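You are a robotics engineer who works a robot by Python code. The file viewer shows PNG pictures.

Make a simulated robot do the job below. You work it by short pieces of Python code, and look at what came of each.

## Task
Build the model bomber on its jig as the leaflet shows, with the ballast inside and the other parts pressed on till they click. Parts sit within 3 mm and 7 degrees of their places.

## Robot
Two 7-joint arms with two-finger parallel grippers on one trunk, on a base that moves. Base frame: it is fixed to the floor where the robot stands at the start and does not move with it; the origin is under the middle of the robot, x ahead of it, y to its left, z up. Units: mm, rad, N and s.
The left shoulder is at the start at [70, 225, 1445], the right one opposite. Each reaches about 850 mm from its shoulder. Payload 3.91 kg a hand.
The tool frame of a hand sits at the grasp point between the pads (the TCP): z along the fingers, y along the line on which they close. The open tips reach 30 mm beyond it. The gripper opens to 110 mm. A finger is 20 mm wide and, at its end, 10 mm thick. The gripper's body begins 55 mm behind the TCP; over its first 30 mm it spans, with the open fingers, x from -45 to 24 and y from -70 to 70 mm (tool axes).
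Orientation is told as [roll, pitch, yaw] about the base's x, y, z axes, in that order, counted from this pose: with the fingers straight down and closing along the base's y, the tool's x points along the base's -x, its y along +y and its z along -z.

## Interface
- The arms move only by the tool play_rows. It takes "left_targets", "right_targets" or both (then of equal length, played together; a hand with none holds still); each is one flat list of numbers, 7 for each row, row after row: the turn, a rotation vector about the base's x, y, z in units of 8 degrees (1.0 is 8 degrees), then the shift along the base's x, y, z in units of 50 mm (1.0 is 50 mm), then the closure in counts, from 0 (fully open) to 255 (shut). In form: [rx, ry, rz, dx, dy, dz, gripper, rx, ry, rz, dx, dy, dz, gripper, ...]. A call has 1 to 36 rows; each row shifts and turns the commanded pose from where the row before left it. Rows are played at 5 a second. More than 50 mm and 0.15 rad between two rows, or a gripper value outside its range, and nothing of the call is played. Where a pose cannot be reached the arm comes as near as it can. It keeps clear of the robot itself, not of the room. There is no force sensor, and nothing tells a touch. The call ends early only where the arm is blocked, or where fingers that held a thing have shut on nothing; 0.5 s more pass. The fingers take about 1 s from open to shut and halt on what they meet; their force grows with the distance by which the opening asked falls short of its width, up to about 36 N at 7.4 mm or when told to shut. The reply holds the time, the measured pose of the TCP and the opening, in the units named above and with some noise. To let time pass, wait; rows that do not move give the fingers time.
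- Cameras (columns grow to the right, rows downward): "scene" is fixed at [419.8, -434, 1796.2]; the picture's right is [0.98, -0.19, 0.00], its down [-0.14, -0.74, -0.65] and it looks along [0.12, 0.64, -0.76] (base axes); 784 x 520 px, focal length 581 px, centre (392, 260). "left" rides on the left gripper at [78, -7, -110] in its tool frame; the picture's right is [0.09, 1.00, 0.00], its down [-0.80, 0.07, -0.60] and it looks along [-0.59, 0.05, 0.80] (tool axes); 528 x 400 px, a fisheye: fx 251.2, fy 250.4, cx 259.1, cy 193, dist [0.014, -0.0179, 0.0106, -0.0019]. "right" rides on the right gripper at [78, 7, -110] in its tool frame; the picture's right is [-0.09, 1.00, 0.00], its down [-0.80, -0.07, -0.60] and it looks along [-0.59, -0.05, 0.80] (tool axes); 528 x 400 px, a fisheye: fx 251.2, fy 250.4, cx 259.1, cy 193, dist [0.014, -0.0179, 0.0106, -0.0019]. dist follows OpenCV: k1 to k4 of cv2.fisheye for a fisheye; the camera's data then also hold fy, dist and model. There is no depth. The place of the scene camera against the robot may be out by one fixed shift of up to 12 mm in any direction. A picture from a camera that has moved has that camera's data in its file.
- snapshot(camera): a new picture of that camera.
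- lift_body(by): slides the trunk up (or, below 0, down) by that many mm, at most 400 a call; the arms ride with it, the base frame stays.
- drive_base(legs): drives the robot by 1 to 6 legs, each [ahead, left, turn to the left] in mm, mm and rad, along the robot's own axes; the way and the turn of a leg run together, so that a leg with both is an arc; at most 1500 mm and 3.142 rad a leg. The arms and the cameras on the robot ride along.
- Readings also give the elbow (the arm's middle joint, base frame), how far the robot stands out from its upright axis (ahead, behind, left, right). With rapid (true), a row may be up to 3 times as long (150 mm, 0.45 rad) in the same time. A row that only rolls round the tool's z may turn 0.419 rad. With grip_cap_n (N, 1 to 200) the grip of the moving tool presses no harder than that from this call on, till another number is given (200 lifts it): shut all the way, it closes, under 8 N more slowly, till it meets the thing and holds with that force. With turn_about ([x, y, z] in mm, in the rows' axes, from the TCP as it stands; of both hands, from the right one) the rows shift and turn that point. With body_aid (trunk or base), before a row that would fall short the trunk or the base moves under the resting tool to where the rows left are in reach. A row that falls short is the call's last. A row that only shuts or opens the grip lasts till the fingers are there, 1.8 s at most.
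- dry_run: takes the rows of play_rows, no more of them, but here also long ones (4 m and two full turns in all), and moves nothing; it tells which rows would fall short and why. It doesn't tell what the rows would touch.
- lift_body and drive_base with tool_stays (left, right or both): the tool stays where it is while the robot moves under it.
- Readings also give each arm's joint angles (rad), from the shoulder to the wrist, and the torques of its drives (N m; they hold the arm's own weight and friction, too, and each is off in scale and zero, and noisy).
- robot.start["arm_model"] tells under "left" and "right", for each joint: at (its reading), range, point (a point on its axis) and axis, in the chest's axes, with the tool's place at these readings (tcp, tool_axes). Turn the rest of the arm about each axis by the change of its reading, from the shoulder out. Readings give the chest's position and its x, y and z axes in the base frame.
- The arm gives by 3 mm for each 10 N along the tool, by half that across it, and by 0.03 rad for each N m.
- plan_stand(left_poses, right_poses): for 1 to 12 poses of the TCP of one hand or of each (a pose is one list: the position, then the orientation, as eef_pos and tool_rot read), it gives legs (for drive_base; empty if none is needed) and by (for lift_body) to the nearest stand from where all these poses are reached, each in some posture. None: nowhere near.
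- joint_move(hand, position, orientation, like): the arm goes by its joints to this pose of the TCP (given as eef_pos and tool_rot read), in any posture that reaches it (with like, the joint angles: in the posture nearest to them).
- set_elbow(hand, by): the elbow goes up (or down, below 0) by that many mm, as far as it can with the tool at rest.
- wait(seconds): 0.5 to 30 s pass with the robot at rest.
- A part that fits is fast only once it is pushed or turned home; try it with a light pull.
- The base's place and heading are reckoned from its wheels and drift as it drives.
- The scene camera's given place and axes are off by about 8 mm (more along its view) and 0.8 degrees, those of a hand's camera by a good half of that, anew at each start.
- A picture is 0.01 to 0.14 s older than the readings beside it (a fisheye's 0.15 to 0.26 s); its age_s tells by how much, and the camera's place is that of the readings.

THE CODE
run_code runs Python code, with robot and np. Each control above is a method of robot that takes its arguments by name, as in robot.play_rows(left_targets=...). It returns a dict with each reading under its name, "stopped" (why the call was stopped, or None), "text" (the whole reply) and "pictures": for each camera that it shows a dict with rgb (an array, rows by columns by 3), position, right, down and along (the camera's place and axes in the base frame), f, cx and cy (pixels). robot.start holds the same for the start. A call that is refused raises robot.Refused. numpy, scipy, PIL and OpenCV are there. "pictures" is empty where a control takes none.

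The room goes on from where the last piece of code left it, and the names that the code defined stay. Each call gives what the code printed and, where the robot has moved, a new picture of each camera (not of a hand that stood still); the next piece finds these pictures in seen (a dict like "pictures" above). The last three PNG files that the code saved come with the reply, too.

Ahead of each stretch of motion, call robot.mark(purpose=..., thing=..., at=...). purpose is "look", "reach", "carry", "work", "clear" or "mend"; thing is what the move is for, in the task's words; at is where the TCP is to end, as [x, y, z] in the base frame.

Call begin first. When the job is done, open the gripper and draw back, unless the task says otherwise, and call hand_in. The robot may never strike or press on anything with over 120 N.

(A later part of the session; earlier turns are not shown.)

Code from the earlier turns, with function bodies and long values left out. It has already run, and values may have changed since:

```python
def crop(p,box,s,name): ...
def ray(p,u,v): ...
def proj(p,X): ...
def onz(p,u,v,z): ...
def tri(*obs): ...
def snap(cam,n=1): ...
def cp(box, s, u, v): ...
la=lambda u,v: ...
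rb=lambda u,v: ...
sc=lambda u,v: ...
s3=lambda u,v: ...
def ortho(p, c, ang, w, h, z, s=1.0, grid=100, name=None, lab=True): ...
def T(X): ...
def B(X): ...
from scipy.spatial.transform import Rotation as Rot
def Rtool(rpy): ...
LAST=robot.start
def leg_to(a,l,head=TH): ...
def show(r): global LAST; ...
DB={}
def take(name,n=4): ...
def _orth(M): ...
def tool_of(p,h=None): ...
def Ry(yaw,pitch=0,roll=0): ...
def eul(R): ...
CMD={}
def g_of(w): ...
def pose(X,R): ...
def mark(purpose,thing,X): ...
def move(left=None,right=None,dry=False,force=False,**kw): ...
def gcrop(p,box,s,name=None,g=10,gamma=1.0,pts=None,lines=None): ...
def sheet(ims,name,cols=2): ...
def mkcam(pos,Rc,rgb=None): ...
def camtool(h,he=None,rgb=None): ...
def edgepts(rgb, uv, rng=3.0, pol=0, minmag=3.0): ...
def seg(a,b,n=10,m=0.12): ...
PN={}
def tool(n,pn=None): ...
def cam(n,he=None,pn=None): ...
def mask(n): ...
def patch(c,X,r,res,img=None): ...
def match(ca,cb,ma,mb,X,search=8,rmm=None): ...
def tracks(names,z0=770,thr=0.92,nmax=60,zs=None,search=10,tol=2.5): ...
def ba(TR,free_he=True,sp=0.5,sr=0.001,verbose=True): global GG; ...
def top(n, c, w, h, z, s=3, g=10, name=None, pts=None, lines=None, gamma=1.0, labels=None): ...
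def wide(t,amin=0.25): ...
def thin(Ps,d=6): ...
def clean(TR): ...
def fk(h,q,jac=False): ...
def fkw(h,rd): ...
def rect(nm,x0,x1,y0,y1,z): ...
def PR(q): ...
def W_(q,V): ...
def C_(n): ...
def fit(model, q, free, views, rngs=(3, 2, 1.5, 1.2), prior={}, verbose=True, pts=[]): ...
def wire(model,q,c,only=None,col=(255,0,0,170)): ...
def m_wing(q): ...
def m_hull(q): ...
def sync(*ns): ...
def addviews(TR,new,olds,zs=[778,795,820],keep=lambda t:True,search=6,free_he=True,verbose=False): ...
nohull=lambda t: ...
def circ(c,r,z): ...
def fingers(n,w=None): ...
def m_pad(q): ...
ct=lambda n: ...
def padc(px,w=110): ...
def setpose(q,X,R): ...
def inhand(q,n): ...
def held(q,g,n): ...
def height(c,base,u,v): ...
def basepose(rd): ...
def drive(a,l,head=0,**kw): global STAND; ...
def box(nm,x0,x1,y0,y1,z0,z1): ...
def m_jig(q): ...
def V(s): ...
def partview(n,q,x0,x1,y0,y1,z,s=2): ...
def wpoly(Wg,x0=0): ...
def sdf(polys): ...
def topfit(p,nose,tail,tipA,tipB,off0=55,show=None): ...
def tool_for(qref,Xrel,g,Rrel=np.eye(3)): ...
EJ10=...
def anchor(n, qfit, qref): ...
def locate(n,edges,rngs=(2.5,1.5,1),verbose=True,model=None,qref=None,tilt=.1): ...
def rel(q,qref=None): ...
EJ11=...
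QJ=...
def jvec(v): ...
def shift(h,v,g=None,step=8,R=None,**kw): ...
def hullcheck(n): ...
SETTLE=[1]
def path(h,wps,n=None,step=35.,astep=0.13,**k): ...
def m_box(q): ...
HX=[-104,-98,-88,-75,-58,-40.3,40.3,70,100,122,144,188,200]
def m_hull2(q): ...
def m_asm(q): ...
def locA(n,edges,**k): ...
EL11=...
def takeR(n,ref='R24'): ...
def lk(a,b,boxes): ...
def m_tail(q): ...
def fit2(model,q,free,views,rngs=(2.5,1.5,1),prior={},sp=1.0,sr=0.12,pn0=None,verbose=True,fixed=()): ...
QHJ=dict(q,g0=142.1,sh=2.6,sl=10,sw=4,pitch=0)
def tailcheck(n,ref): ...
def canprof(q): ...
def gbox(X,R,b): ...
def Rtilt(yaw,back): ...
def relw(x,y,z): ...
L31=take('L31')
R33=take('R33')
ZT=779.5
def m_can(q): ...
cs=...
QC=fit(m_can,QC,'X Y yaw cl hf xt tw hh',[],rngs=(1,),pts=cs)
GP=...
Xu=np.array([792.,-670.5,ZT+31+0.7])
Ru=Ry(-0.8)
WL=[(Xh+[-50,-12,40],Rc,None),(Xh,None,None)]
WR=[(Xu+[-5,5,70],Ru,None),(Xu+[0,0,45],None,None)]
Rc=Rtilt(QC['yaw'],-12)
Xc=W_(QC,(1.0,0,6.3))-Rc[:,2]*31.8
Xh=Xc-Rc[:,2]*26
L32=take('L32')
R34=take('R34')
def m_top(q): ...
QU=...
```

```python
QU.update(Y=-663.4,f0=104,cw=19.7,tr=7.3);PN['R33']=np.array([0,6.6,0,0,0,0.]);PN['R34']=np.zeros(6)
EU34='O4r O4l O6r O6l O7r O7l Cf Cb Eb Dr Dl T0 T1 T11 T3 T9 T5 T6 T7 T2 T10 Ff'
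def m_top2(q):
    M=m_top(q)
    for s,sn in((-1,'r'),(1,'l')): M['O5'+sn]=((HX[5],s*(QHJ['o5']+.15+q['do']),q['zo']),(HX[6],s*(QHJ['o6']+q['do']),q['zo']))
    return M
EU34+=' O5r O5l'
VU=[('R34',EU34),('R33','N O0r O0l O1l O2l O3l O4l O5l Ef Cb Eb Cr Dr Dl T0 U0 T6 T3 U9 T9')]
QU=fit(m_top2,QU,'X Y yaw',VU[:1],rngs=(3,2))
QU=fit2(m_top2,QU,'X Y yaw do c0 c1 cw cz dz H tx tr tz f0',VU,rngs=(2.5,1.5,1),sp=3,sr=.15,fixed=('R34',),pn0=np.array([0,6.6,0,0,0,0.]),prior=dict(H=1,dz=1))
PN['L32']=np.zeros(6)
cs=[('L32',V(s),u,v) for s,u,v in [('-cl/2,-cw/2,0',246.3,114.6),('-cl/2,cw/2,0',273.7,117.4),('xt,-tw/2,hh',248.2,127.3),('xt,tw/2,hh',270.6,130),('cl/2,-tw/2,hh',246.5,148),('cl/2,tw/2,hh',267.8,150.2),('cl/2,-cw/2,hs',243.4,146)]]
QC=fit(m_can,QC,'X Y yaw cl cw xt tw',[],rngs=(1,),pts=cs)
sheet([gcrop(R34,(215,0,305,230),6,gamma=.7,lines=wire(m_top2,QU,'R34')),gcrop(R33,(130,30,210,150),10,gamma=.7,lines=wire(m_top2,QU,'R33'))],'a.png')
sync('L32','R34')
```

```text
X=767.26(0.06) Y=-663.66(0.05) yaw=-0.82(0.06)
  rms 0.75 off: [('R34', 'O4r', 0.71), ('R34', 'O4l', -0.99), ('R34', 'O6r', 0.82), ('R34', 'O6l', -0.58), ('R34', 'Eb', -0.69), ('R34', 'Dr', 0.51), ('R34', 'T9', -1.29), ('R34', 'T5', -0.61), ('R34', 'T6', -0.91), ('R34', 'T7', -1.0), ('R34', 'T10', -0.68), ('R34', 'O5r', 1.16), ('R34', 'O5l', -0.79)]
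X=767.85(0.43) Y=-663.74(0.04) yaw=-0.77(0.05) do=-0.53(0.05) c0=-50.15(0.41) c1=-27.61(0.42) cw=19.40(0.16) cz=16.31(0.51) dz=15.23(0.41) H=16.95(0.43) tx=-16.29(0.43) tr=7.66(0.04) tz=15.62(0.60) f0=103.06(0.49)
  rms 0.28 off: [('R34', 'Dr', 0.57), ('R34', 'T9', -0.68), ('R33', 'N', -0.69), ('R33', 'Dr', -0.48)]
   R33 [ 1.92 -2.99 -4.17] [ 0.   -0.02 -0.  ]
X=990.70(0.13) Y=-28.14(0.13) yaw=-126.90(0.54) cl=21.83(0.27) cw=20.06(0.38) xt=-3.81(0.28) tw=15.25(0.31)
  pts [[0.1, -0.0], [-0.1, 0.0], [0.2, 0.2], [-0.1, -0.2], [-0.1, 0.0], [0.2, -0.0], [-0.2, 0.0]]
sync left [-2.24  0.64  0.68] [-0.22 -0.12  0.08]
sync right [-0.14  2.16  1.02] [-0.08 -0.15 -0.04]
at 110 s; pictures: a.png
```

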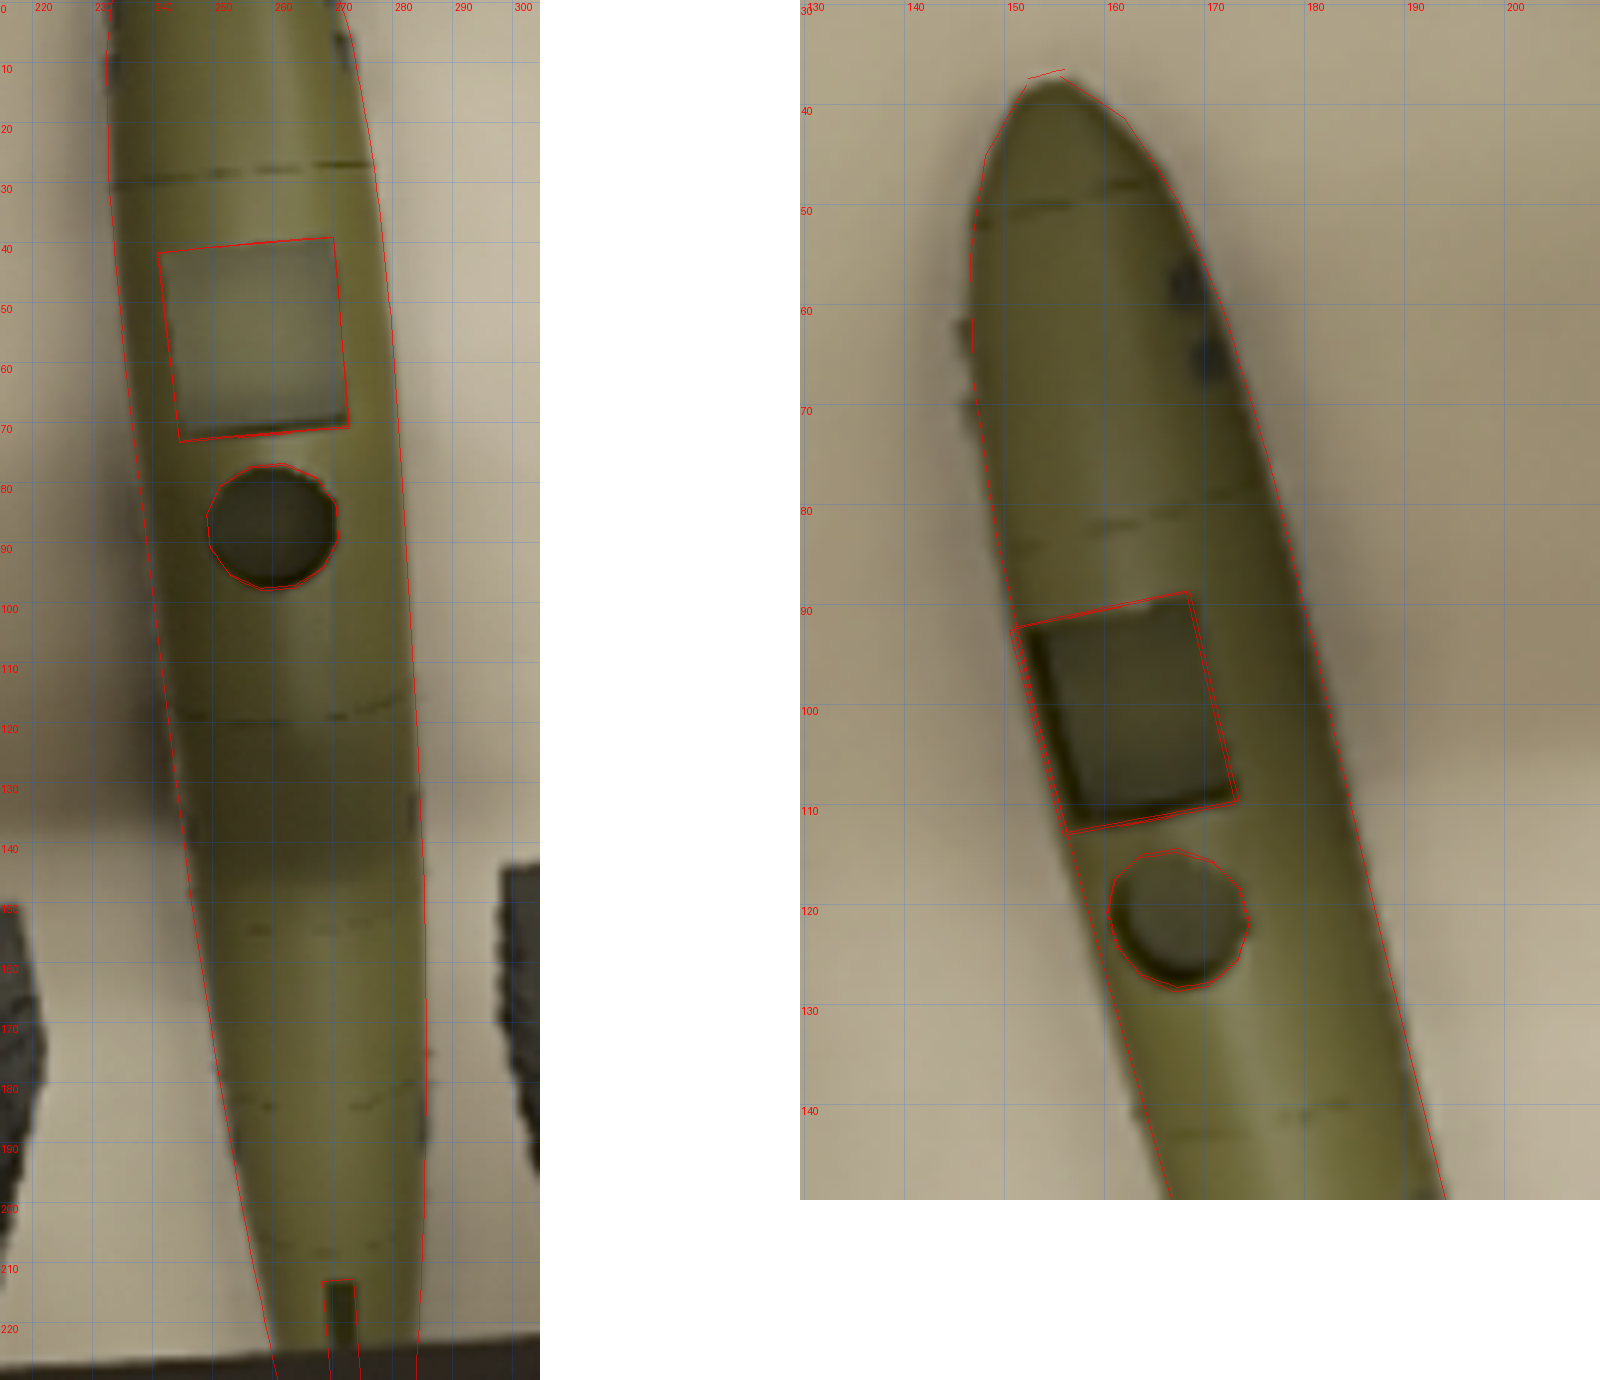

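```python
QU=dict(QU);dx=-40-(QU['c0']+QU['c1'])/2
for k in('c0','c1','tx','f0'): QU[k]+=dx
QU['X']-=dx;QU.update(cz=10,tz=10,nx=-105)
Xu=W_(QU,(24,0,31.6));Ru=Ry(QU['yaw'])
Rc=Rtilt(QC['yaw'],-12);Xc=W_(QC,(1.0,0,5.8))-Rc[:,2]*31.8
SETTLE[0]=3
move(left=[(Xc-Rc[:,2]*14,Rc,None),(Xc,None,g_of(30))],right=[(Xu+[0,0,24],Ru,None),(Xu,None,g_of(44))],step=12)
L33=take('L33');R35=take('R35')
EC='Bf Tf Tb Tr Tl'
q=fit(m_top2,QU,'X Y Z yaw',[('R35','O4r O4l O5r O5l O6r O6l Ef Eb T0 T1 T11 T3 T9 T5 T6 T7 T2 T10')],rngs=(3,2,1));inhand(q,'R35')
sheet([gcrop(R35,(205,0,315,230),6,gamma=.7,lines=wire(m_top2,q,'R35')),gcrop(L33,(215,115,305,205),8,lines=wire(m_can,QC,'L33'))],'a.png')
```

```text
5 rows: every row is in reach
left t=111.3 cmd [986.1 -34.2 816.4] [   0.    12.  -126.9] | read [986.  -34.4 815.6] w 30.0
   q [0.522, 0.264, -0.546, 0.812, -0.545, -1.04, -1.323] tau [13.73, 2.06, 2.91, 7.15, 0.24, -0.12, -0.08] elb [ 658.   20. 1158.] trunk 40.0
right t=111.3 cmd [ 793.  -664.1  811.1] [ 0.    0.   -0.77] | read [ 793.  -663.7  813.2] w 44.3
   q [-0.099, -0.014, 0.503, 1.435, -0.155, -1.337, -0.337] tau [4.44, 3.76, 1.2, 10.14, 0.15, -0.09, 0.01] elb [ 484. -504. 1107.] trunk 40.0
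EXTRA ["left joints allow a turn about the tool's z of: [3.316, -3.316]", "right joints allow a turn about the tool's z of: [1.92, -4.538]"]
X=768.18(0.06) Y=-663.74(0.03) Z=780.17(0.22) yaw=-0.47(0.05)
  rms 0.33 off: [('R35', 'Eb', 0.4)]
in hand: origin [24.13  0.14 31.23] rpy [ 0.06 -0.12  0.25]
at 111 s; pictures: scene, right, left, a.png
```

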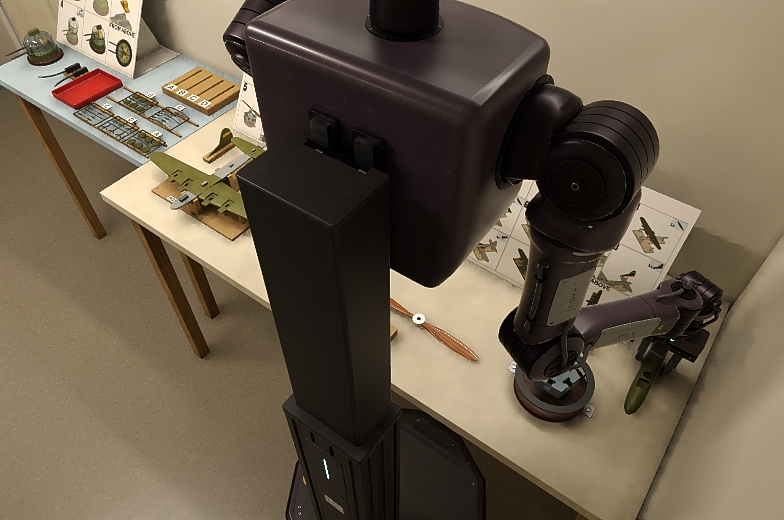

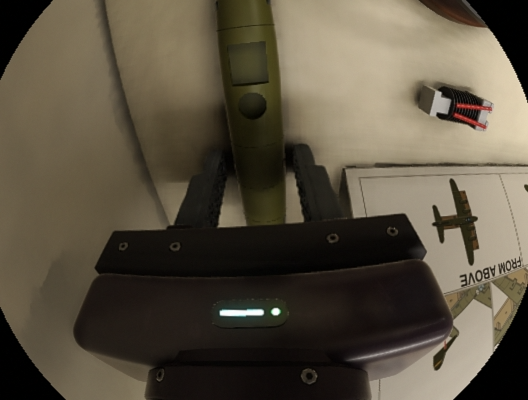

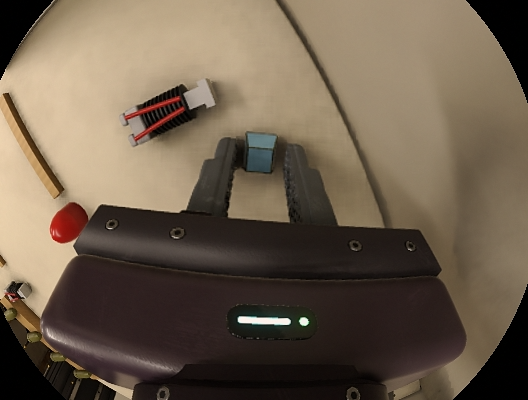

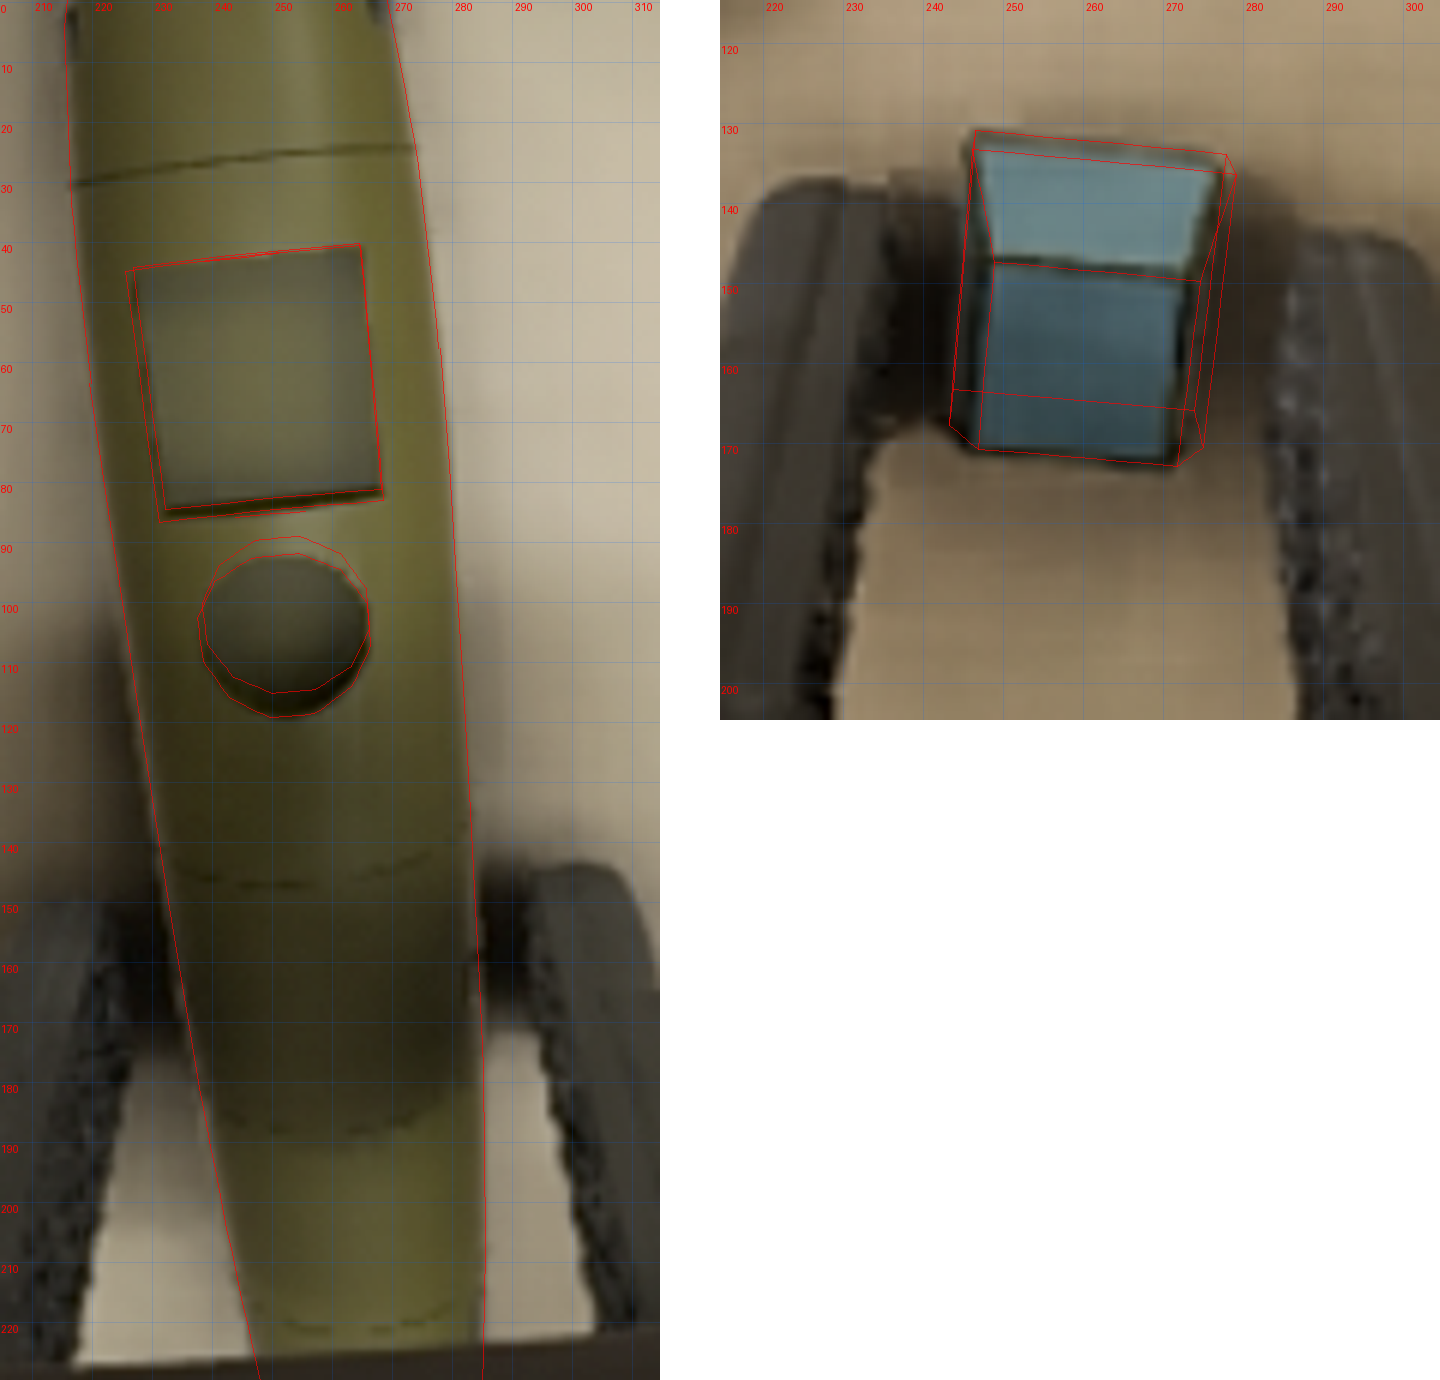

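```python
import inspect
rd=lambda q:{k:round(float(v),2) for k,v in q.items()}
print(rd(QU));print(rd(QC));print(rd(QHJ));print(rd(QJ));print(EJ11,EJ10,EL11)
```

```text
{'X': 768.97, 'Y': -663.74, 'Z': 779.5, 'roll': 0.0, 'pitch': 0.0, 'yaw': -0.77, 'do': -0.53, 'zo': 1.0, 'nx': -105.0, 'c0': -51.27, 'c1': -28.73, 'cw': 19.4, 'cz': 10.0, 'dz': 15.23, 'H': 16.95, 'tx': -17.42, 'tr': 7.66, 'tz': 10.0, 'f0': 101.94, 'f1': 160.0, 'fw': 5.0, 'fz': 13.0}
{'X': 990.7, 'Y': -28.14, 'Z': 779.5, 'roll': 0.0, 'pitch': 0.0, 'yaw': -126.9, 'cl': 21.83, 'cw': 20.06, 'tw': 15.25, 'hs': 9.3, 'hf': 7.95, 'hh': 14.27, 'xt': -3.81}
{'X': 617.44, 'Y': 409.82, 'Z': 833.67, 'roll': 0.0, 'pitch': 0.0, 'yaw': -1.71, 'p0': -76.3, 'p1': -53.65, 'pw': 10.65, 'pd': 7.0, 'xf': -40.3, 'xr': 40.3, 'wf': 33.45, 'wr': 32.93, 'fw': 27.1, 'd': 10.0, 'tl': 13.93, 'tw': 6.65, 'th': 6.16, 'ul': 16.41, 'uw': 8.03, 'mx': 87.44, 'ml': 10.32, 'mw': 4.06, 'mh': 6.13, 'sx': 164.11, 'sl': 10.0, 'sw': 4.0, 'sh': 2.6, 'g0': 142.1, 'gw0': 24.4, 'g1': 186.26, 'gw1': 17.0, 'o0': 2.4, 'o1': 8.24, 'o2': 12.16, 'o3': 14.76, 'o4': 16.27, 'o5': 16.72, 'o6': 17.06, 'o7': 16.46, 'o8': 15.27, 'o9': 14.0, 'o10': 12.6, 'o11': 9.04, 'o12': 7.92, 'kt': 6.95, 'gd': 3.54}
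{'X': 677.31, 'Y': 407.99, 'Z': 785.97, 'roll': 0.0, 'pitch': 0.0, 'yaw': -1.28, 'ax0': -125.74, 'ax1': -40.39, 'aw': 299.37, 'pt': 8.0, 'bx1': 130.0, 'bw': 59.27, 'cw': 49.96, 'iw': 36.01, 'sh': 30.34, 'fx': -109.96, 'fcw': 50.41, 'fiw': 36.86, 'fsh': 29.14, 'ct': 12.04, 'lh': 46.09, 'ch': 1.14, 'wx0': -73.91, 'wx1': -48.16, 'wy0': 124.58, 'wy1': 136.51, 'wh': 36.27, 'tx': 110.0, 'tl': 8.0, 'tw': 12.0, 'th': 35.0, 'px': -0.83, 'pl': 10.59, 'pw': 5.52, 'ph': 37.9}
A1f:0,.38 A1f:.62,1 A1b:.1,.38 A1b:.62,.88 A1r:0,.6 A1l:0,.6 WR0l WR1l WR1f WR0f WRvbl WR1r WR1b WL0r WL1r WLvbr WL1f WL1l WL1b WL0f Fsl F1r F1f:0,.1 F1b:0,.1 B1l:0,.15 A1f:0,.2 A1f:.45,1 A1b:.1,.27 A1b:.62,.88 A1r:0,.6 A1l:0,.5 WR0l WR1l WR1f WR0f WRvbl WL0r WL1r WLvbr WL1f Fsl Fvbl:.7,1 M0f:.65,1 B1l:0,.2 B0r:.25,.95 B1b:0,.4 M0r M1r M1b:0,.2 Mvfr Mvbr A1f:.1,.25 F1r:0,.9 F1f:0,.2 Fvfr Tvbr:0,.7 T0r hO6r:.2,1 hO7r hO8r hO9r hO7l:.3,1 hO8l hO9l
at 111 s; pictures: none, as the robot has not moved
```

```python
mark('reach','upper hull and canopy',CMD['right'][0])
SETTLE[0]=0
r=move(left=[(None,None,255)],right=[(None,None,255)])
take('L34');take('R36')
print(tool('L34')[0],tool('R36')[0],tool('L33')[0],tool('R35')[0])
gU0=inhand(QU,'R35');gC0=inhand(QC,'L33')
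qu=held(QU,gU0,'R36');qc=held(QC,gC0,'L34')
gcrop(DB['R36'],(130,0,400,400),3,'a.png',g=20,gamma=.7,lines=wire(m_top2,qu,'R36'))
gcrop(DB['L34'],(190,160,350,280),7,'b.png',gamma=.7,lines=wire(m_can,qc,'L34'))
```

```text
1 rows: every row is in reach
left t=112.6 cmd [986.1 -34.2 816.4] [   0.    12.  -126.9] | read [986.2 -36.1 815.2] w 17.6
   q [0.525, 0.262, -0.546, 0.806, -0.545, -1.038, -1.325] tau [13.34, 1.83, 2.63, 7.38, 0.22, -0.19, -0.09] elb [ 657.   16. 1161.] trunk 40.0
right t=112.6 cmd [ 793.  -664.1  811.1] [ 0.    0.   -0.77] | read [ 793.4 -664.   813.5] w 31.9
   q [-0.098, -0.012, 0.503, 1.435, -0.155, -1.34, -0.337] tau [4.25, 3.5, 1.12, 10.26, 0.11, -0.09, 0.01] elb [ 484. -504. 1107.] trunk 40.0
EXTRA ["left joints allow a turn about the tool's z of: [3.316, -3.316]", "right joints allow a turn about the tool's z of: [1.92, -4.538]"]
[987.648 -34.738 814.608] [ 792.748 -665.046  811.836] [985.75  -34.251 815.744] [ 792.369 -664.146  811.351]
in hand: origin [23.34  0.15 31.9 ] rpy [ 0.07 -0.12 -0.05]
in hand: origin [ 0.12  0.25 37.09] rpy [ -0.06 -12.05   0.14]
at 113 s; pictures: scene, right, left, a.png, b.png
```

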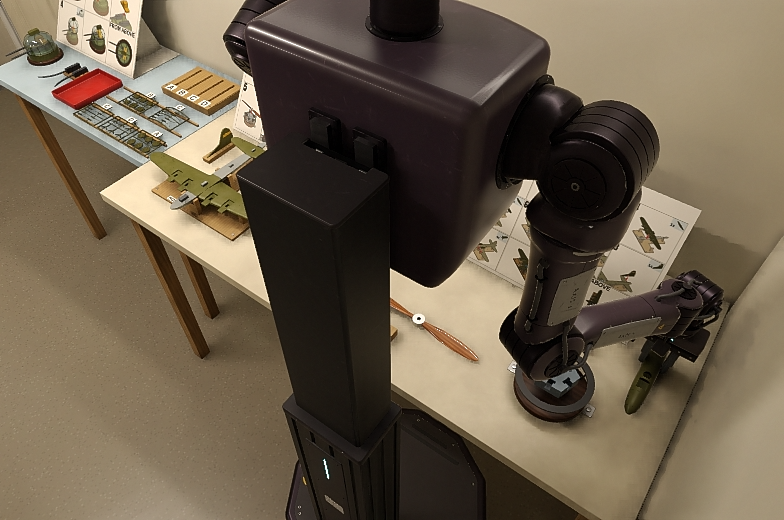

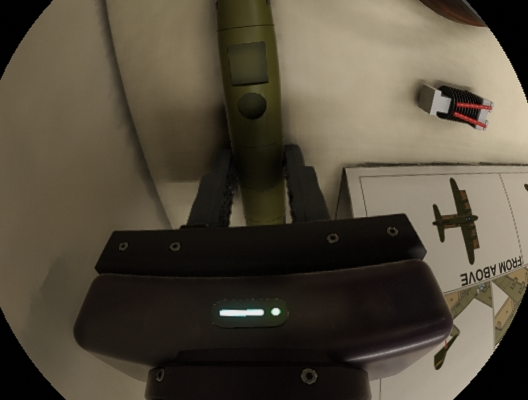

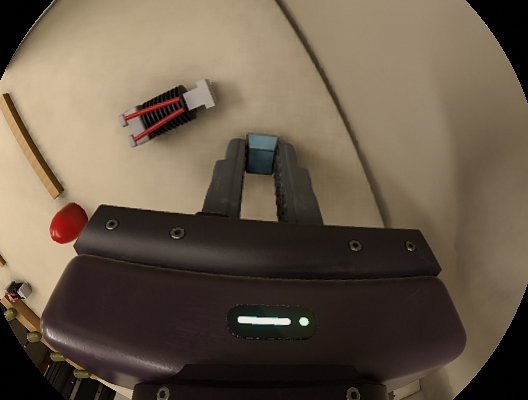

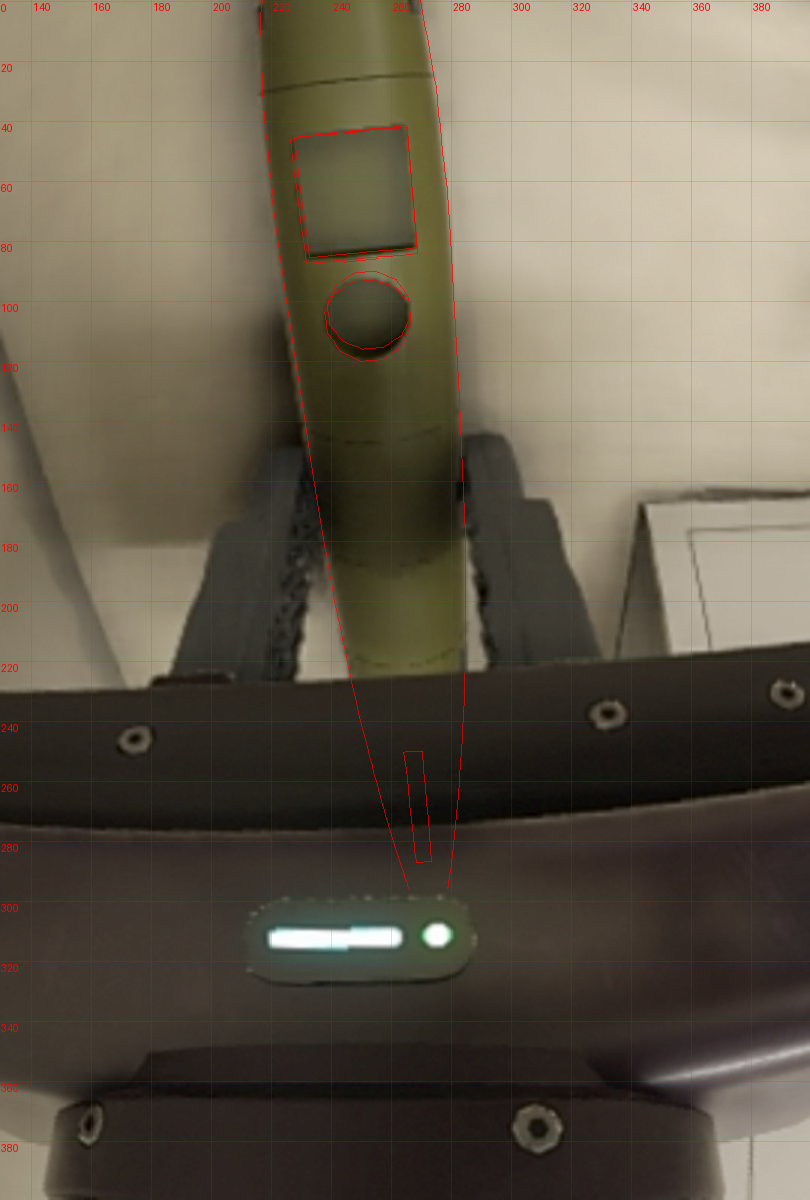

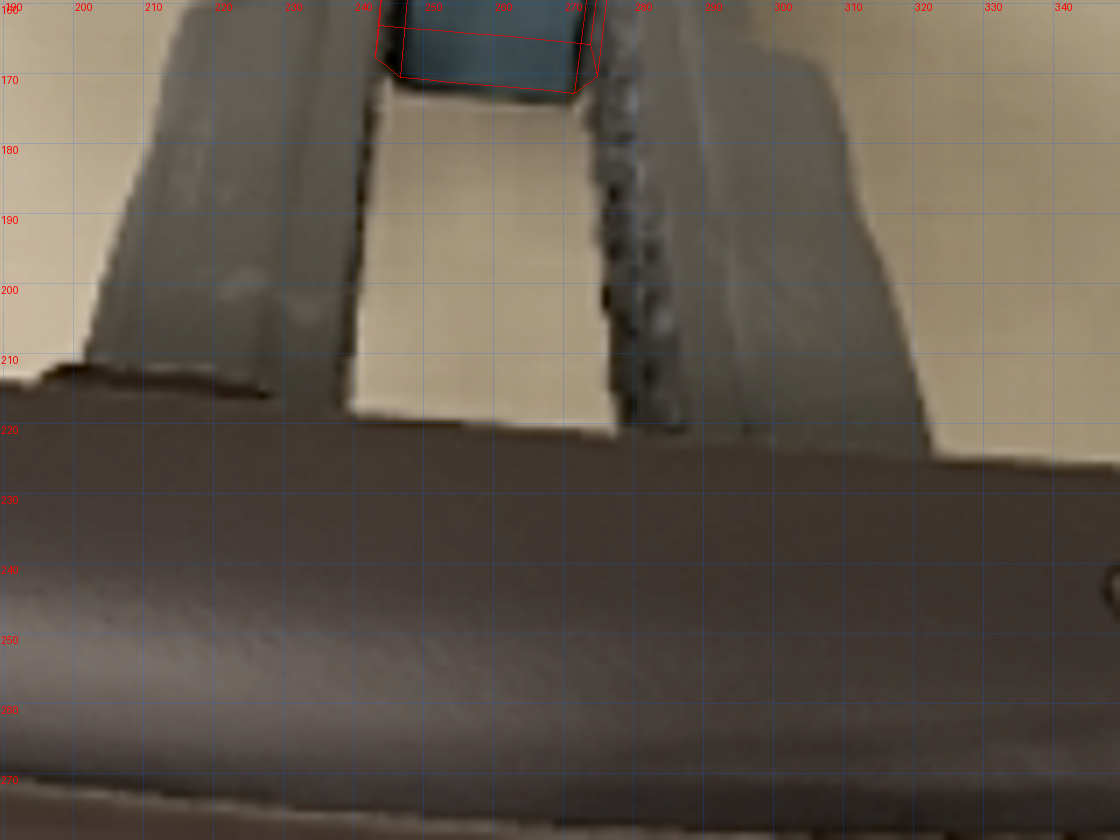

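```python
lk('R35','R36',dict(cyl=(415,80,495,130),leaf=(430,180,480,260),rec=(222,35,272,125)))
lk('L33','L34',dict(cyl=(120,80,215,145),can=(250,130,274,176)))
for a,b in(('R35','R36'),('L33','L34')):
    Xa,Ra=DB[a]['tool'];Xb,Rb=DB[b]['tool'];print(PN.get(a),PN.get(b),Xa,Xb)
EU='O4r O4l O5r:0,.3 O5l:0,.3 O6r O6l Ef Eb T0 T1 T11 T3 T9 T5 T6 T7 T2 T10'
DB['R36']['tool']=DB['R35']['tool'];DB['L34']['tool']=DB['L33']['tool']
q5=fit(m_top2,QU,'X Y yaw',[('R35',EU)],rngs=(2.5,1.5,1));inhand(q5,'R35')
q6=fit(m_top2,QU,'X Y yaw',[('R36',EU)],rngs=(2.5,1.5,1));inhand(q6,'R36')
gcrop(DB['R36'],(190,0,320,240),5,'a.png',g=20,gamma=.7,lines=wire(m_top2,q6,'R36'))
a=gcrop(DB['L33'],(225,120,300,185),10,gamma=.7,lines=wire(m_can,QC,'L33'));b=gcrop(DB['L34'],(225,120,300,185),10,gamma=.7,lines=wire(m_can,QC,'L34'));sheet([a,b],'b.png')
```

```text
cyl [-0.01 -0.9 ] | leaf [ 0.35 -0.84] | rec [-0.15  0.07] | 
cyl [-0.62  0.66] | can [0.59 1.12] | 
None None [ 792.369 -664.146  811.351] [ 792.748 -665.046  811.836]
None None [985.75  -34.251 815.744] [987.648 -34.738 814.608]
X=768.34(0.04) Y=-663.75(0.03) yaw=-0.45(0.05)
  rms 0.27 off: [('R35', 'Eb', 0.5), ('R35', 'T11', -0.4), ('R35', 'T9', -0.45)]
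in hand: origin [23.97  0.14 31.9 ] rpy [ 0.06 -0.12  0.26]
X=768.37(0.04) Y=-663.94(0.03) yaw=-0.59(0.05)
  rms 0.30 off: [('R36', 'Eb', 0.5), ('R36', 'T9', -0.41)]
in hand: origin [23.94 -0.05 31.9 ] rpy [ 0.07 -0.12  0.12]
at 113 s; pictures: a.png, b.png
```

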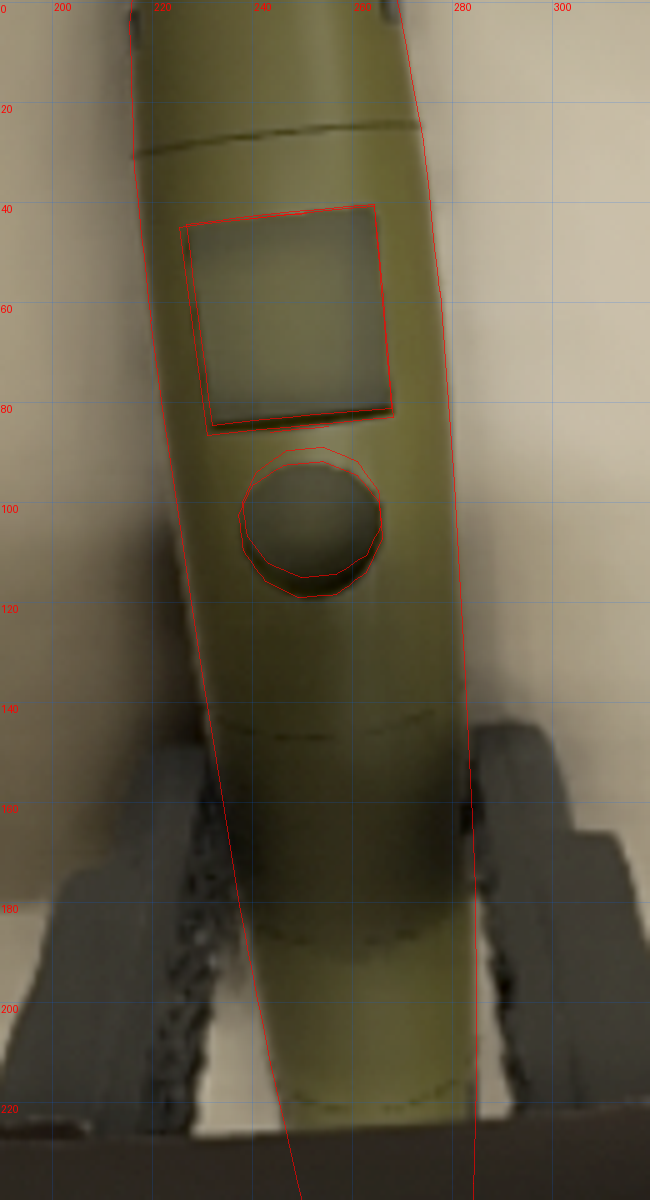

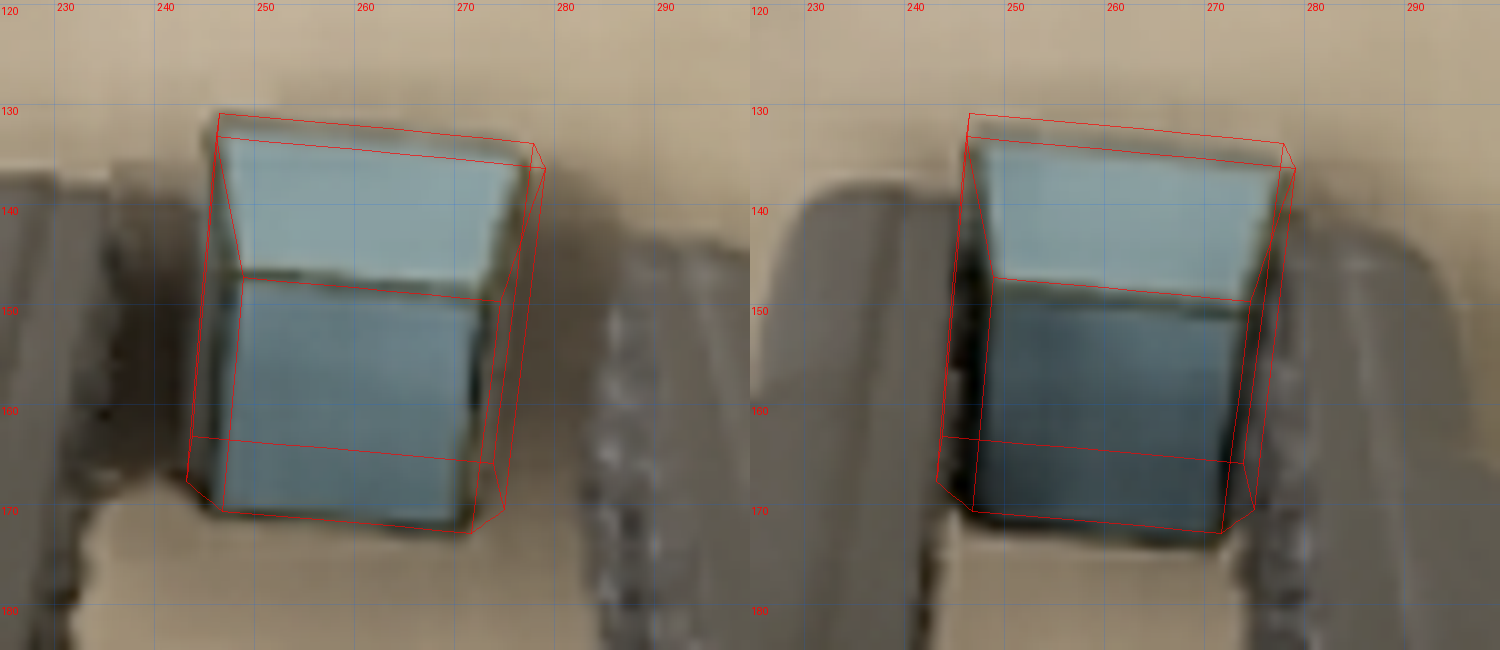

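```python
gU=inhand(q6,'R36');QU6=q6
def asif(X,R,st):
    X0,R0_=basepose(LAST);Rs=Rot.from_euler('z',st[2],degrees=True).as_matrix();D=R0_@Rs.T
    return np.r_[X0[:2],0]+D@(np.array(X,float)-[st[0],st[1],0]),D@R
SB=(260.5,313.4,12)
for z in (880,905,930):
    X,R=asif((585,411,z),Rtilt(-1.7,-12),SB);Xm,Rm=asif((570,650,920),Rtilt(0,0),SB)
    d=move(left=[(Xm,Rm,None),(X,R,None)],dry=True,step=45,astep=8)
```

```text
in hand: origin [23.94 -0.05 31.9 ] rpy [ 0.07 -0.12  0.12]
12 rows: every row is in reach
12 rows: every row is in reach
12 rows: every row is in reach
at 113 s; pictures: scene
```

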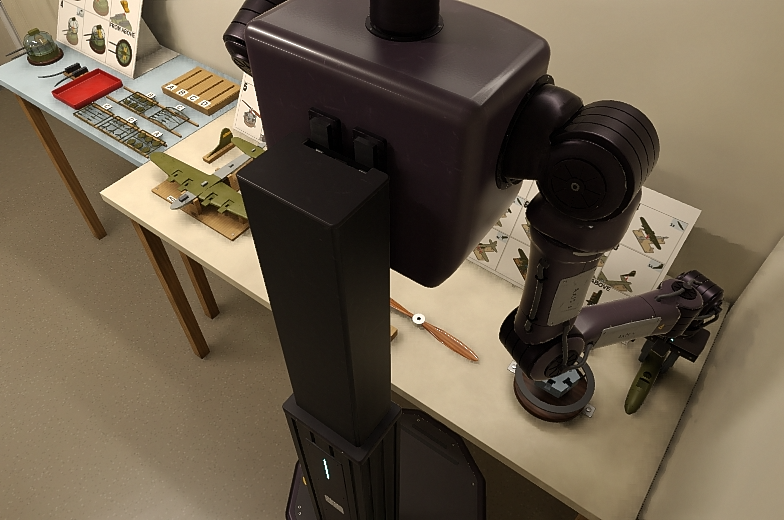

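```python
for z in (935,950,970,1000):
    print(z,end=' ');d=move(right=[(np.r_[CMD['right'][0][:2],z],None,None)],dry=True)
for z in (950,970,1000):
    X,R=asif((585,411,z),Rtilt(-1.7,-12),SB);print('L',z,end=' ');d=move(left=[(Xm,Rm,None),(X,R,None)],dry=True,step=45,astep=8)
for z in (865,900,940):
    X,R=asif((641,409,z),Rtilt(-1.7,0),SB);print('R',z,end=' ');d=move(right=[(np.r_[CMD['right'][0][:2],930],None,None),(X,R,None)],dry=True,step=45,astep=8)
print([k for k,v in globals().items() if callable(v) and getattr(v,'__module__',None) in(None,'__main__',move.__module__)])
```

```text
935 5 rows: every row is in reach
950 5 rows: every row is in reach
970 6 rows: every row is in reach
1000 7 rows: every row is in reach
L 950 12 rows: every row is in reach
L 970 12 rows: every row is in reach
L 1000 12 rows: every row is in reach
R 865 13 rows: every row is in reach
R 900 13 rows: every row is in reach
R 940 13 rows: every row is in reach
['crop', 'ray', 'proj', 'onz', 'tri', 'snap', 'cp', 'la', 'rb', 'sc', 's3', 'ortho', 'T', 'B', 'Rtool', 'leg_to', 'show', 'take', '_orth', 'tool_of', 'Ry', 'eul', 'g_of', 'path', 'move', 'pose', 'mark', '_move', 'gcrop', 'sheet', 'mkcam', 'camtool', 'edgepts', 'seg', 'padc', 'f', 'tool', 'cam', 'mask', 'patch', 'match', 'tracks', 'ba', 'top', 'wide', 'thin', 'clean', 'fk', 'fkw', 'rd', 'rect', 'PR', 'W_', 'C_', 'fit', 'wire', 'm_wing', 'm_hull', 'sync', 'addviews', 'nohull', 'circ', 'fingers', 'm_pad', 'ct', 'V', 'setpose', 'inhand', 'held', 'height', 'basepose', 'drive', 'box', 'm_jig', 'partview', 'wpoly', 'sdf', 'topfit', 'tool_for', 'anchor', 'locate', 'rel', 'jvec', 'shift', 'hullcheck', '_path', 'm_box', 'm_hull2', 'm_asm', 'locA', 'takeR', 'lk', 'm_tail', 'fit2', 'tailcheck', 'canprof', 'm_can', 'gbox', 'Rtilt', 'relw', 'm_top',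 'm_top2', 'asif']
at 113 s; pictures: scene
```

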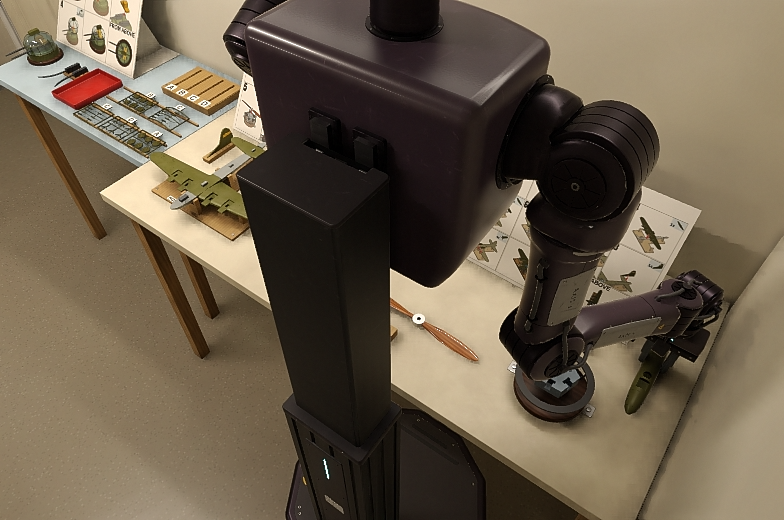

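```python
print([(j['range']) for j in robot.start['arm_model']['left']['joints']] if 'joints' in robot.start['arm_model']['left'] else robot.start['arm_model']['left'])
for n,p in DB.items():
    if 'read' in p:
        h=p['hand'];r=p['read'];X0,R0_=basepose(r);X,R=tool(n)
        print(n,(R0_.T@(X-X0)).round(0),'dz',round(r['chest position'][2]-X[2]),eul(R0_.T@R).round(0),np.round(r[h+'_joint angles'],2))
```

```text
{'at': [0.037, -0.00017, 0.07243, 1.5961, -0.04485, -1.63118, -0.0274], 'range': [[-1.15192, 2.96706], [-0.40143, 2.56563], [-2.56563, 2.56563], [0.03491, 2.51327], [-1.46608, 1.46608], [-2.00713, 2.00713], [-3.00197, 3.00197]], 'point': [[65.9, 154.6, 0.4], [65.9, 224.6, 0.4], [69.4, 224.6, -89.5], [97.7, 226.1, -298.5], [382.7, 246.7, -299.9], [457.5, 248.8, -295.1], [457.8, 248.8, -350.1]], 'axis': [[0.0, -1.0, -0.0003], [0.9992, 0.0, 0.0398], [-0.0398, -0.0002, 0.9992], [0.0722, -0.9974, 0.0027], [-0.065, -0.002, 0.9979], [0.0275, -0.9996, -0.0002], [-0.0048, -0.0003, 1.0]], 'slides': [False, False, False, False, False, False, False], 'tcp': [458.4, 248.8, -485.1], 'tool_axes': [[-1.0, -0.0001, -0.0048], [-0.0001, 1.0, 0.0003], [0.0048, 0.0003, -1.0]]}
L1 [464. 251. 957.] dz 487 [-0.  0. -0.] [ 0.04  0.    0.07  1.6  -0.04 -1.63 -0.03]
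R1 [ 419. -143.  985.] dz 458 [-0.  0. -0.] [-0.08  0.   -0.2   1.8  -0.08 -1.72  0.28]
L2 [486. 238. 964.] dz 479 [ 0.  0. 18.] [ 0.11  0.01 -0.    1.53  0.12 -1.65  0.21]
R2 [ 410. -149.  987.] dz 457 [-0.  0. 10.] [-0.09 -0.09 -0.04  1.8  -0.58 -1.74  0.42]
L3 [486. 238. 844.] dz 480 [ 0.  0. 18.] [ 0.11  0.01  0.01  1.53  0.06 -1.65  0.25]
R3 [ 410. -150.  868.] dz 456 [-0.  0. 10.] [-0.09 -0.09 -0.03  1.8  -0.59 -1.74  0.43]
R3b [ 410. -150.  868.] dz 456 [-0.  0. 10.] [-0.09 -0.09 -0.03  1.8  -0.59 -1.74  0.43]
L4 [569. 188. 849.] dz 474 [ 0. -0. 89.] [ 0.45 -0.08 -0.14  1.1   0.64 -1.56  1.08]
R4 [ 373. -287.  846.] dz 478 [-0. -0. 82.] [-0.1  -0.19  0.52  1.82 -1.04 -1.7  -0.92]
L5 [568. 189. 810.] dz 514 [-0. -0. 89.] [ 0.46 -0.12 -0.06  0.97  0.59 -1.42  1.08]
R5 [ 375. -299.  815.] dz 509 [-0. -0. 80.] [-0.12 -0.06  0.45  1.7  -1.   -1.57 -0.85]
L6 [568. 188. 811.] dz 513 [-0. -0. 89.] [ 0.46 -0.12 -0.06  0.98  0.6  -1.42  1.08]
R6 [ 374. -298.  815.] dz 509 [ 0. -0. 80.] [-0.11 -0.07  0.45  1.71 -1.   -1.58 -0.86]
L7 [568. 188. 889.] dz 515 [-0. -0. 89.] [ 0.46 -0.13 -0.05  0.97  0.62 -1.41  1.05]
R7 [ 374. -299.  896.] dz 509 [ 0. -0. 80.] [-0.12 -0.07  0.45  1.71 -0.99 -1.58 -0.87]
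L8 [381. 444. 913.] dz 493 [-0. -0. 89.] [-0.01  0.03  0.49  1.62  0.51 -1.63  0.55]
R8 [370.  -9. 915.] dz 492 [-0.  0.  0.] [-0.04  0.02 -0.61  1.67 -0.05 -1.63  0.66]
L9 [380. 443. 914.] dz 491 [ 0.  0. 89.] [-0.    0.03  0.49  1.61  0.51 -1.63  0.55]
R9 [370. -11. 913.] dz 492 [0. 0. 0.] [-0.04  0.02 -0.61  1.67 -0.05 -1.63  0.66]
R10 [370. -11. 914.] dz 490 [-0.  0.  1.] [-0.04  0.02 -0.61  1.67 -0.05 -1.63  0.66]
R11 [373.  19. 875.] dz 529 [ -0.  -0. -13.] [ 0.02 -0.02 -0.7   1.48  0.09 -1.5   0.85]
R12 [373.  19. 859.] dz 546 [ -0.  -1. -13.] [ 0.03 -0.03 -0.7   1.42  0.08 -1.46  0.85]
R13 [373.  19. 855.] dz 549 [ -0.  -0. -13.] [ 0.03 -0.03 -0.7   1.42  0.08 -1.46  0.85]
R14 [373.  19. 855.] dz 549 [ -0.  -0. -13.] [ 0.04 -0.04 -0.69  1.4   0.08 -1.46  0.85]
R15 [373.  19. 856.] dz 548 [ -0.   0. -14.] [ 0.03 -0.03 -0.7   1.43  0.09 -1.47  0.85]
R16 [373.  19. 860.] dz 544 [ -0.  -0. -14.] [ 0.03 -0.03 -0.7   1.44  0.09 -1.48  0.85]
R17 [373.  19. 855.] dz 550 [ -0.  -0. -14.] [ 0.04 -0.04 -0.69  1.4   0.09 -1.45  0.84]
R18 [373.  19. 859.] dz 546 [ -0.  -0. -13.] [ 0.03 -0.03 -0.7   1.44  0.09 -1.47  0.84]
R19 [373.  19. 854.] dz 551 [ -0.  -0. -14.] [ 0.03 -0.03 -0.7   1.42  0.09 -1.46  0.84]
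R20 [ 442. -186.  833.] dz 573 [  0.   0. -49.] [-0.   -0.03 -0.11  1.4   0.17 -1.4   0.8 ]
R21 [ 443. -187.  818.] dz 586 [ -0.   0. -49.] [ 0.02 -0.04 -0.1   1.34  0.16 -1.35  0.8 ]
R22 [306.  37. 878.] dz 526 [ -0.  -0. -13.] [-0.06  0.06 -0.88  1.62  0.18 -1.53  0.93]
R23 [303.  36. 867.] dz 537 [ -0.  -0. -13.] [-0.07  0.06 -0.87  1.59  0.18 -1.5   0.93]
L10 [381. 442. 912.] dz 492 [ 0.  0. 89.] [-0.    0.03  0.49  1.61  0.51 -1.63  0.56]
L11 [368.  19. 877.] dz 529 [-1. -0. 76.] [-0.03 -0.02 -0.72  1.54  0.79 -1.5   1.26]
R24 [ 273. -160.  912.] dz 493 [  0.   0. -13.] [-0.54  0.19 -0.31  2.09  0.11 -1.52  0.49]
L12 [369.  20. 864.] dz 541 [-0. -0. 76.] [-0.04 -0.05 -0.68  1.5   0.76 -1.46  1.25]
R25 [ 273. -160.  912.] dz 493 [  0.   0. -13.] [-0.54  0.19 -0.31  2.09  0.11 -1.52  0.49]
L13 [370.  20. 876.] dz 529 [-0. -0. 76.] [-0.02 -0.02 -0.72  1.53  0.78 -1.52  1.26]
R26 [ 273. -160.  912.] dz 493 [  0.   0. -13.] [-0.54  0.19 -0.31  2.1   0.11 -1.52  0.49]
R27 [ 273. -160.  912.] dz 494 [  0.   0. -13.] [-0.54  0.19 -0.31  2.09  0.11 -1.52  0.49]
L14 [371.  19. 864.] dz 542 [-0.  0. 76.] [-0.03 -0.07 -0.67  1.47  0.76 -1.46  1.24]
R28 [ 273. -160.  912.] dz 494 [  0.   0. -13.] [-0.54  0.19 -0.31  2.1   0.11 -1.52  0.49]
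L15 [387.  86. 873.] dz 533 [ 0. -0. 76.] [-0.08 -0.   -0.52  1.58  0.72 -1.5   1.13]
R29 [ 273. -160.  912.] dz 494 [  0.   0. -13.] [-0.54  0.19 -0.31  2.09  0.11 -1.52  0.49]
L16 [384.  85. 855.] dz 551 [-0. -0. 76.] [-0.09 -0.05 -0.47  1.52  0.68 -1.43  1.11]
R30 [ 273. -160.  912.] dz 494 [  0.   0. -13.] [-0.54  0.19 -0.31  2.09  0.11 -1.52  0.49]
L17 [386.  86. 858.] dz 548 [-0. -0. 76.] [-0.09 -0.04 -0.47  1.53  0.69 -1.44  1.11]
L18 [468. 203. 826.] dz 578 [ -0.   0. -20.] [ 0.1   0.03 -0.05  1.27 -0.2  -1.37 -0.09]
L19 [468. 206. 811.] dz 593 [  0.  -0. -19.] [ 0.11  0.04 -0.06  1.22 -0.19 -1.31 -0.1 ]
L20 [468. 206. 809.] dz 595 [ -0.  -0. -19.] [ 0.11  0.04 -0.06  1.21 -0.2  -1.31 -0.1 ]
L21 [574. 183. 831.] dz 574 [ -0.  -0. -19.] [ 0.52 -0.01 -0.1   0.73 -0.15 -1.25 -0.11]
L22 [524. -52. 874.] dz 532 [  -0.   -0. -103.] [ 0.66 -0.21 -0.58  0.63 -0.66 -1.23 -0.59]
L23 [523. -52. 863.] dz 543 [  -0.   -0. -104.] [ 0.68 -0.22 -0.6   0.57 -0.63 -1.18 -0.62]
L24 [524. -51. 864.] dz 542 [  -0.   -0. -104.] [ 0.69 -0.22 -0.6   0.56 -0.63 -1.18 -0.63]
L25 [530. -20. 863.] dz 542 [  -1.   -0. -104.] [ 0.69 -0.18 -0.57  0.57 -0.67 -1.19 -0.64]
L26 [523. -46. 858.] dz 547 [  -1.   -0. -104.] [ 0.69 -0.22 -0.6   0.55 -0.63 -1.17 -0.63]
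L27 [523. -46. 861.] dz 544 [  -0.   -0. -104.] [ 0.68 -0.21 -0.61  0.56 -0.63 -1.17 -0.62]
L28 [523. -46. 864.] dz 541 [  -0.   -0. -104.] [ 0.68 -0.21 -0.61  0.58 -0.64 -1.18 -0.61]
L29 [523. -46. 861.] dz 544 [  -1.   -0. -104.] [ 0.69 -0.22 -0.61  0.54 -0.63 -1.17 -0.63]
R31 [ 273. -160.  912.] dz 493 [  0.   0. -13.] [-0.55  0.19 -0.31  2.1   0.11 -1.52  0.49]
L30 [379. 200. 921.] dz 484 [  -0.   -0. -112.] [-0.11 -0.16  0.26  1.77 -1.17 -1.71 -1.08]
R32 [ 330. -300.  922.] dz 484 [ 0. -0. -1.] [-0.36 -0.12  0.3   1.99 -0.13 -1.61 -0.17]
L31 [375. 199. 923.] dz 482 [  -0.   -0. -112.] [-0.15 -0.13  0.21  1.81 -0.97 -1.68 -1.22]
R33 [ 326. -298.  916.] dz 489 [ 0.  0. -1.] [-0.36 -0.12  0.29  1.99 -0.13 -1.61 -0.16]
L32 [551. 230. 843.] dz 562 [   0.   12. -126.] [ 0.47  0.28 -0.48  0.96 -0.62 -1.14 -1.27]
R34 [ 360. -397.  857.] dz 547 [-0. -0. -1.] [-0.12 -0.05  0.54  1.6  -0.18 -1.46 -0.35]
L33 [554. 237. 816.] dz 589 [   0.   12. -127.] [ 0.52  0.26 -0.55  0.81 -0.55 -1.04 -1.32]
R35 [ 361. -393.  811.] dz 593 [-0.  0. -1.] [-0.1  -0.01  0.5   1.44 -0.16 -1.34 -0.34]
L34 [554. 237. 816.] dz 589 [   0.   12. -127.] [ 0.52  0.26 -0.55  0.81 -0.55 -1.04 -1.32]
R36 [ 361. -393.  811.] dz 593 [-0.  0. -1.] [-0.1  -0.01  0.5   1.44 -0.16 -1.34 -0.34]
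at 113 s; pictures: none, as the robot has not moved
```

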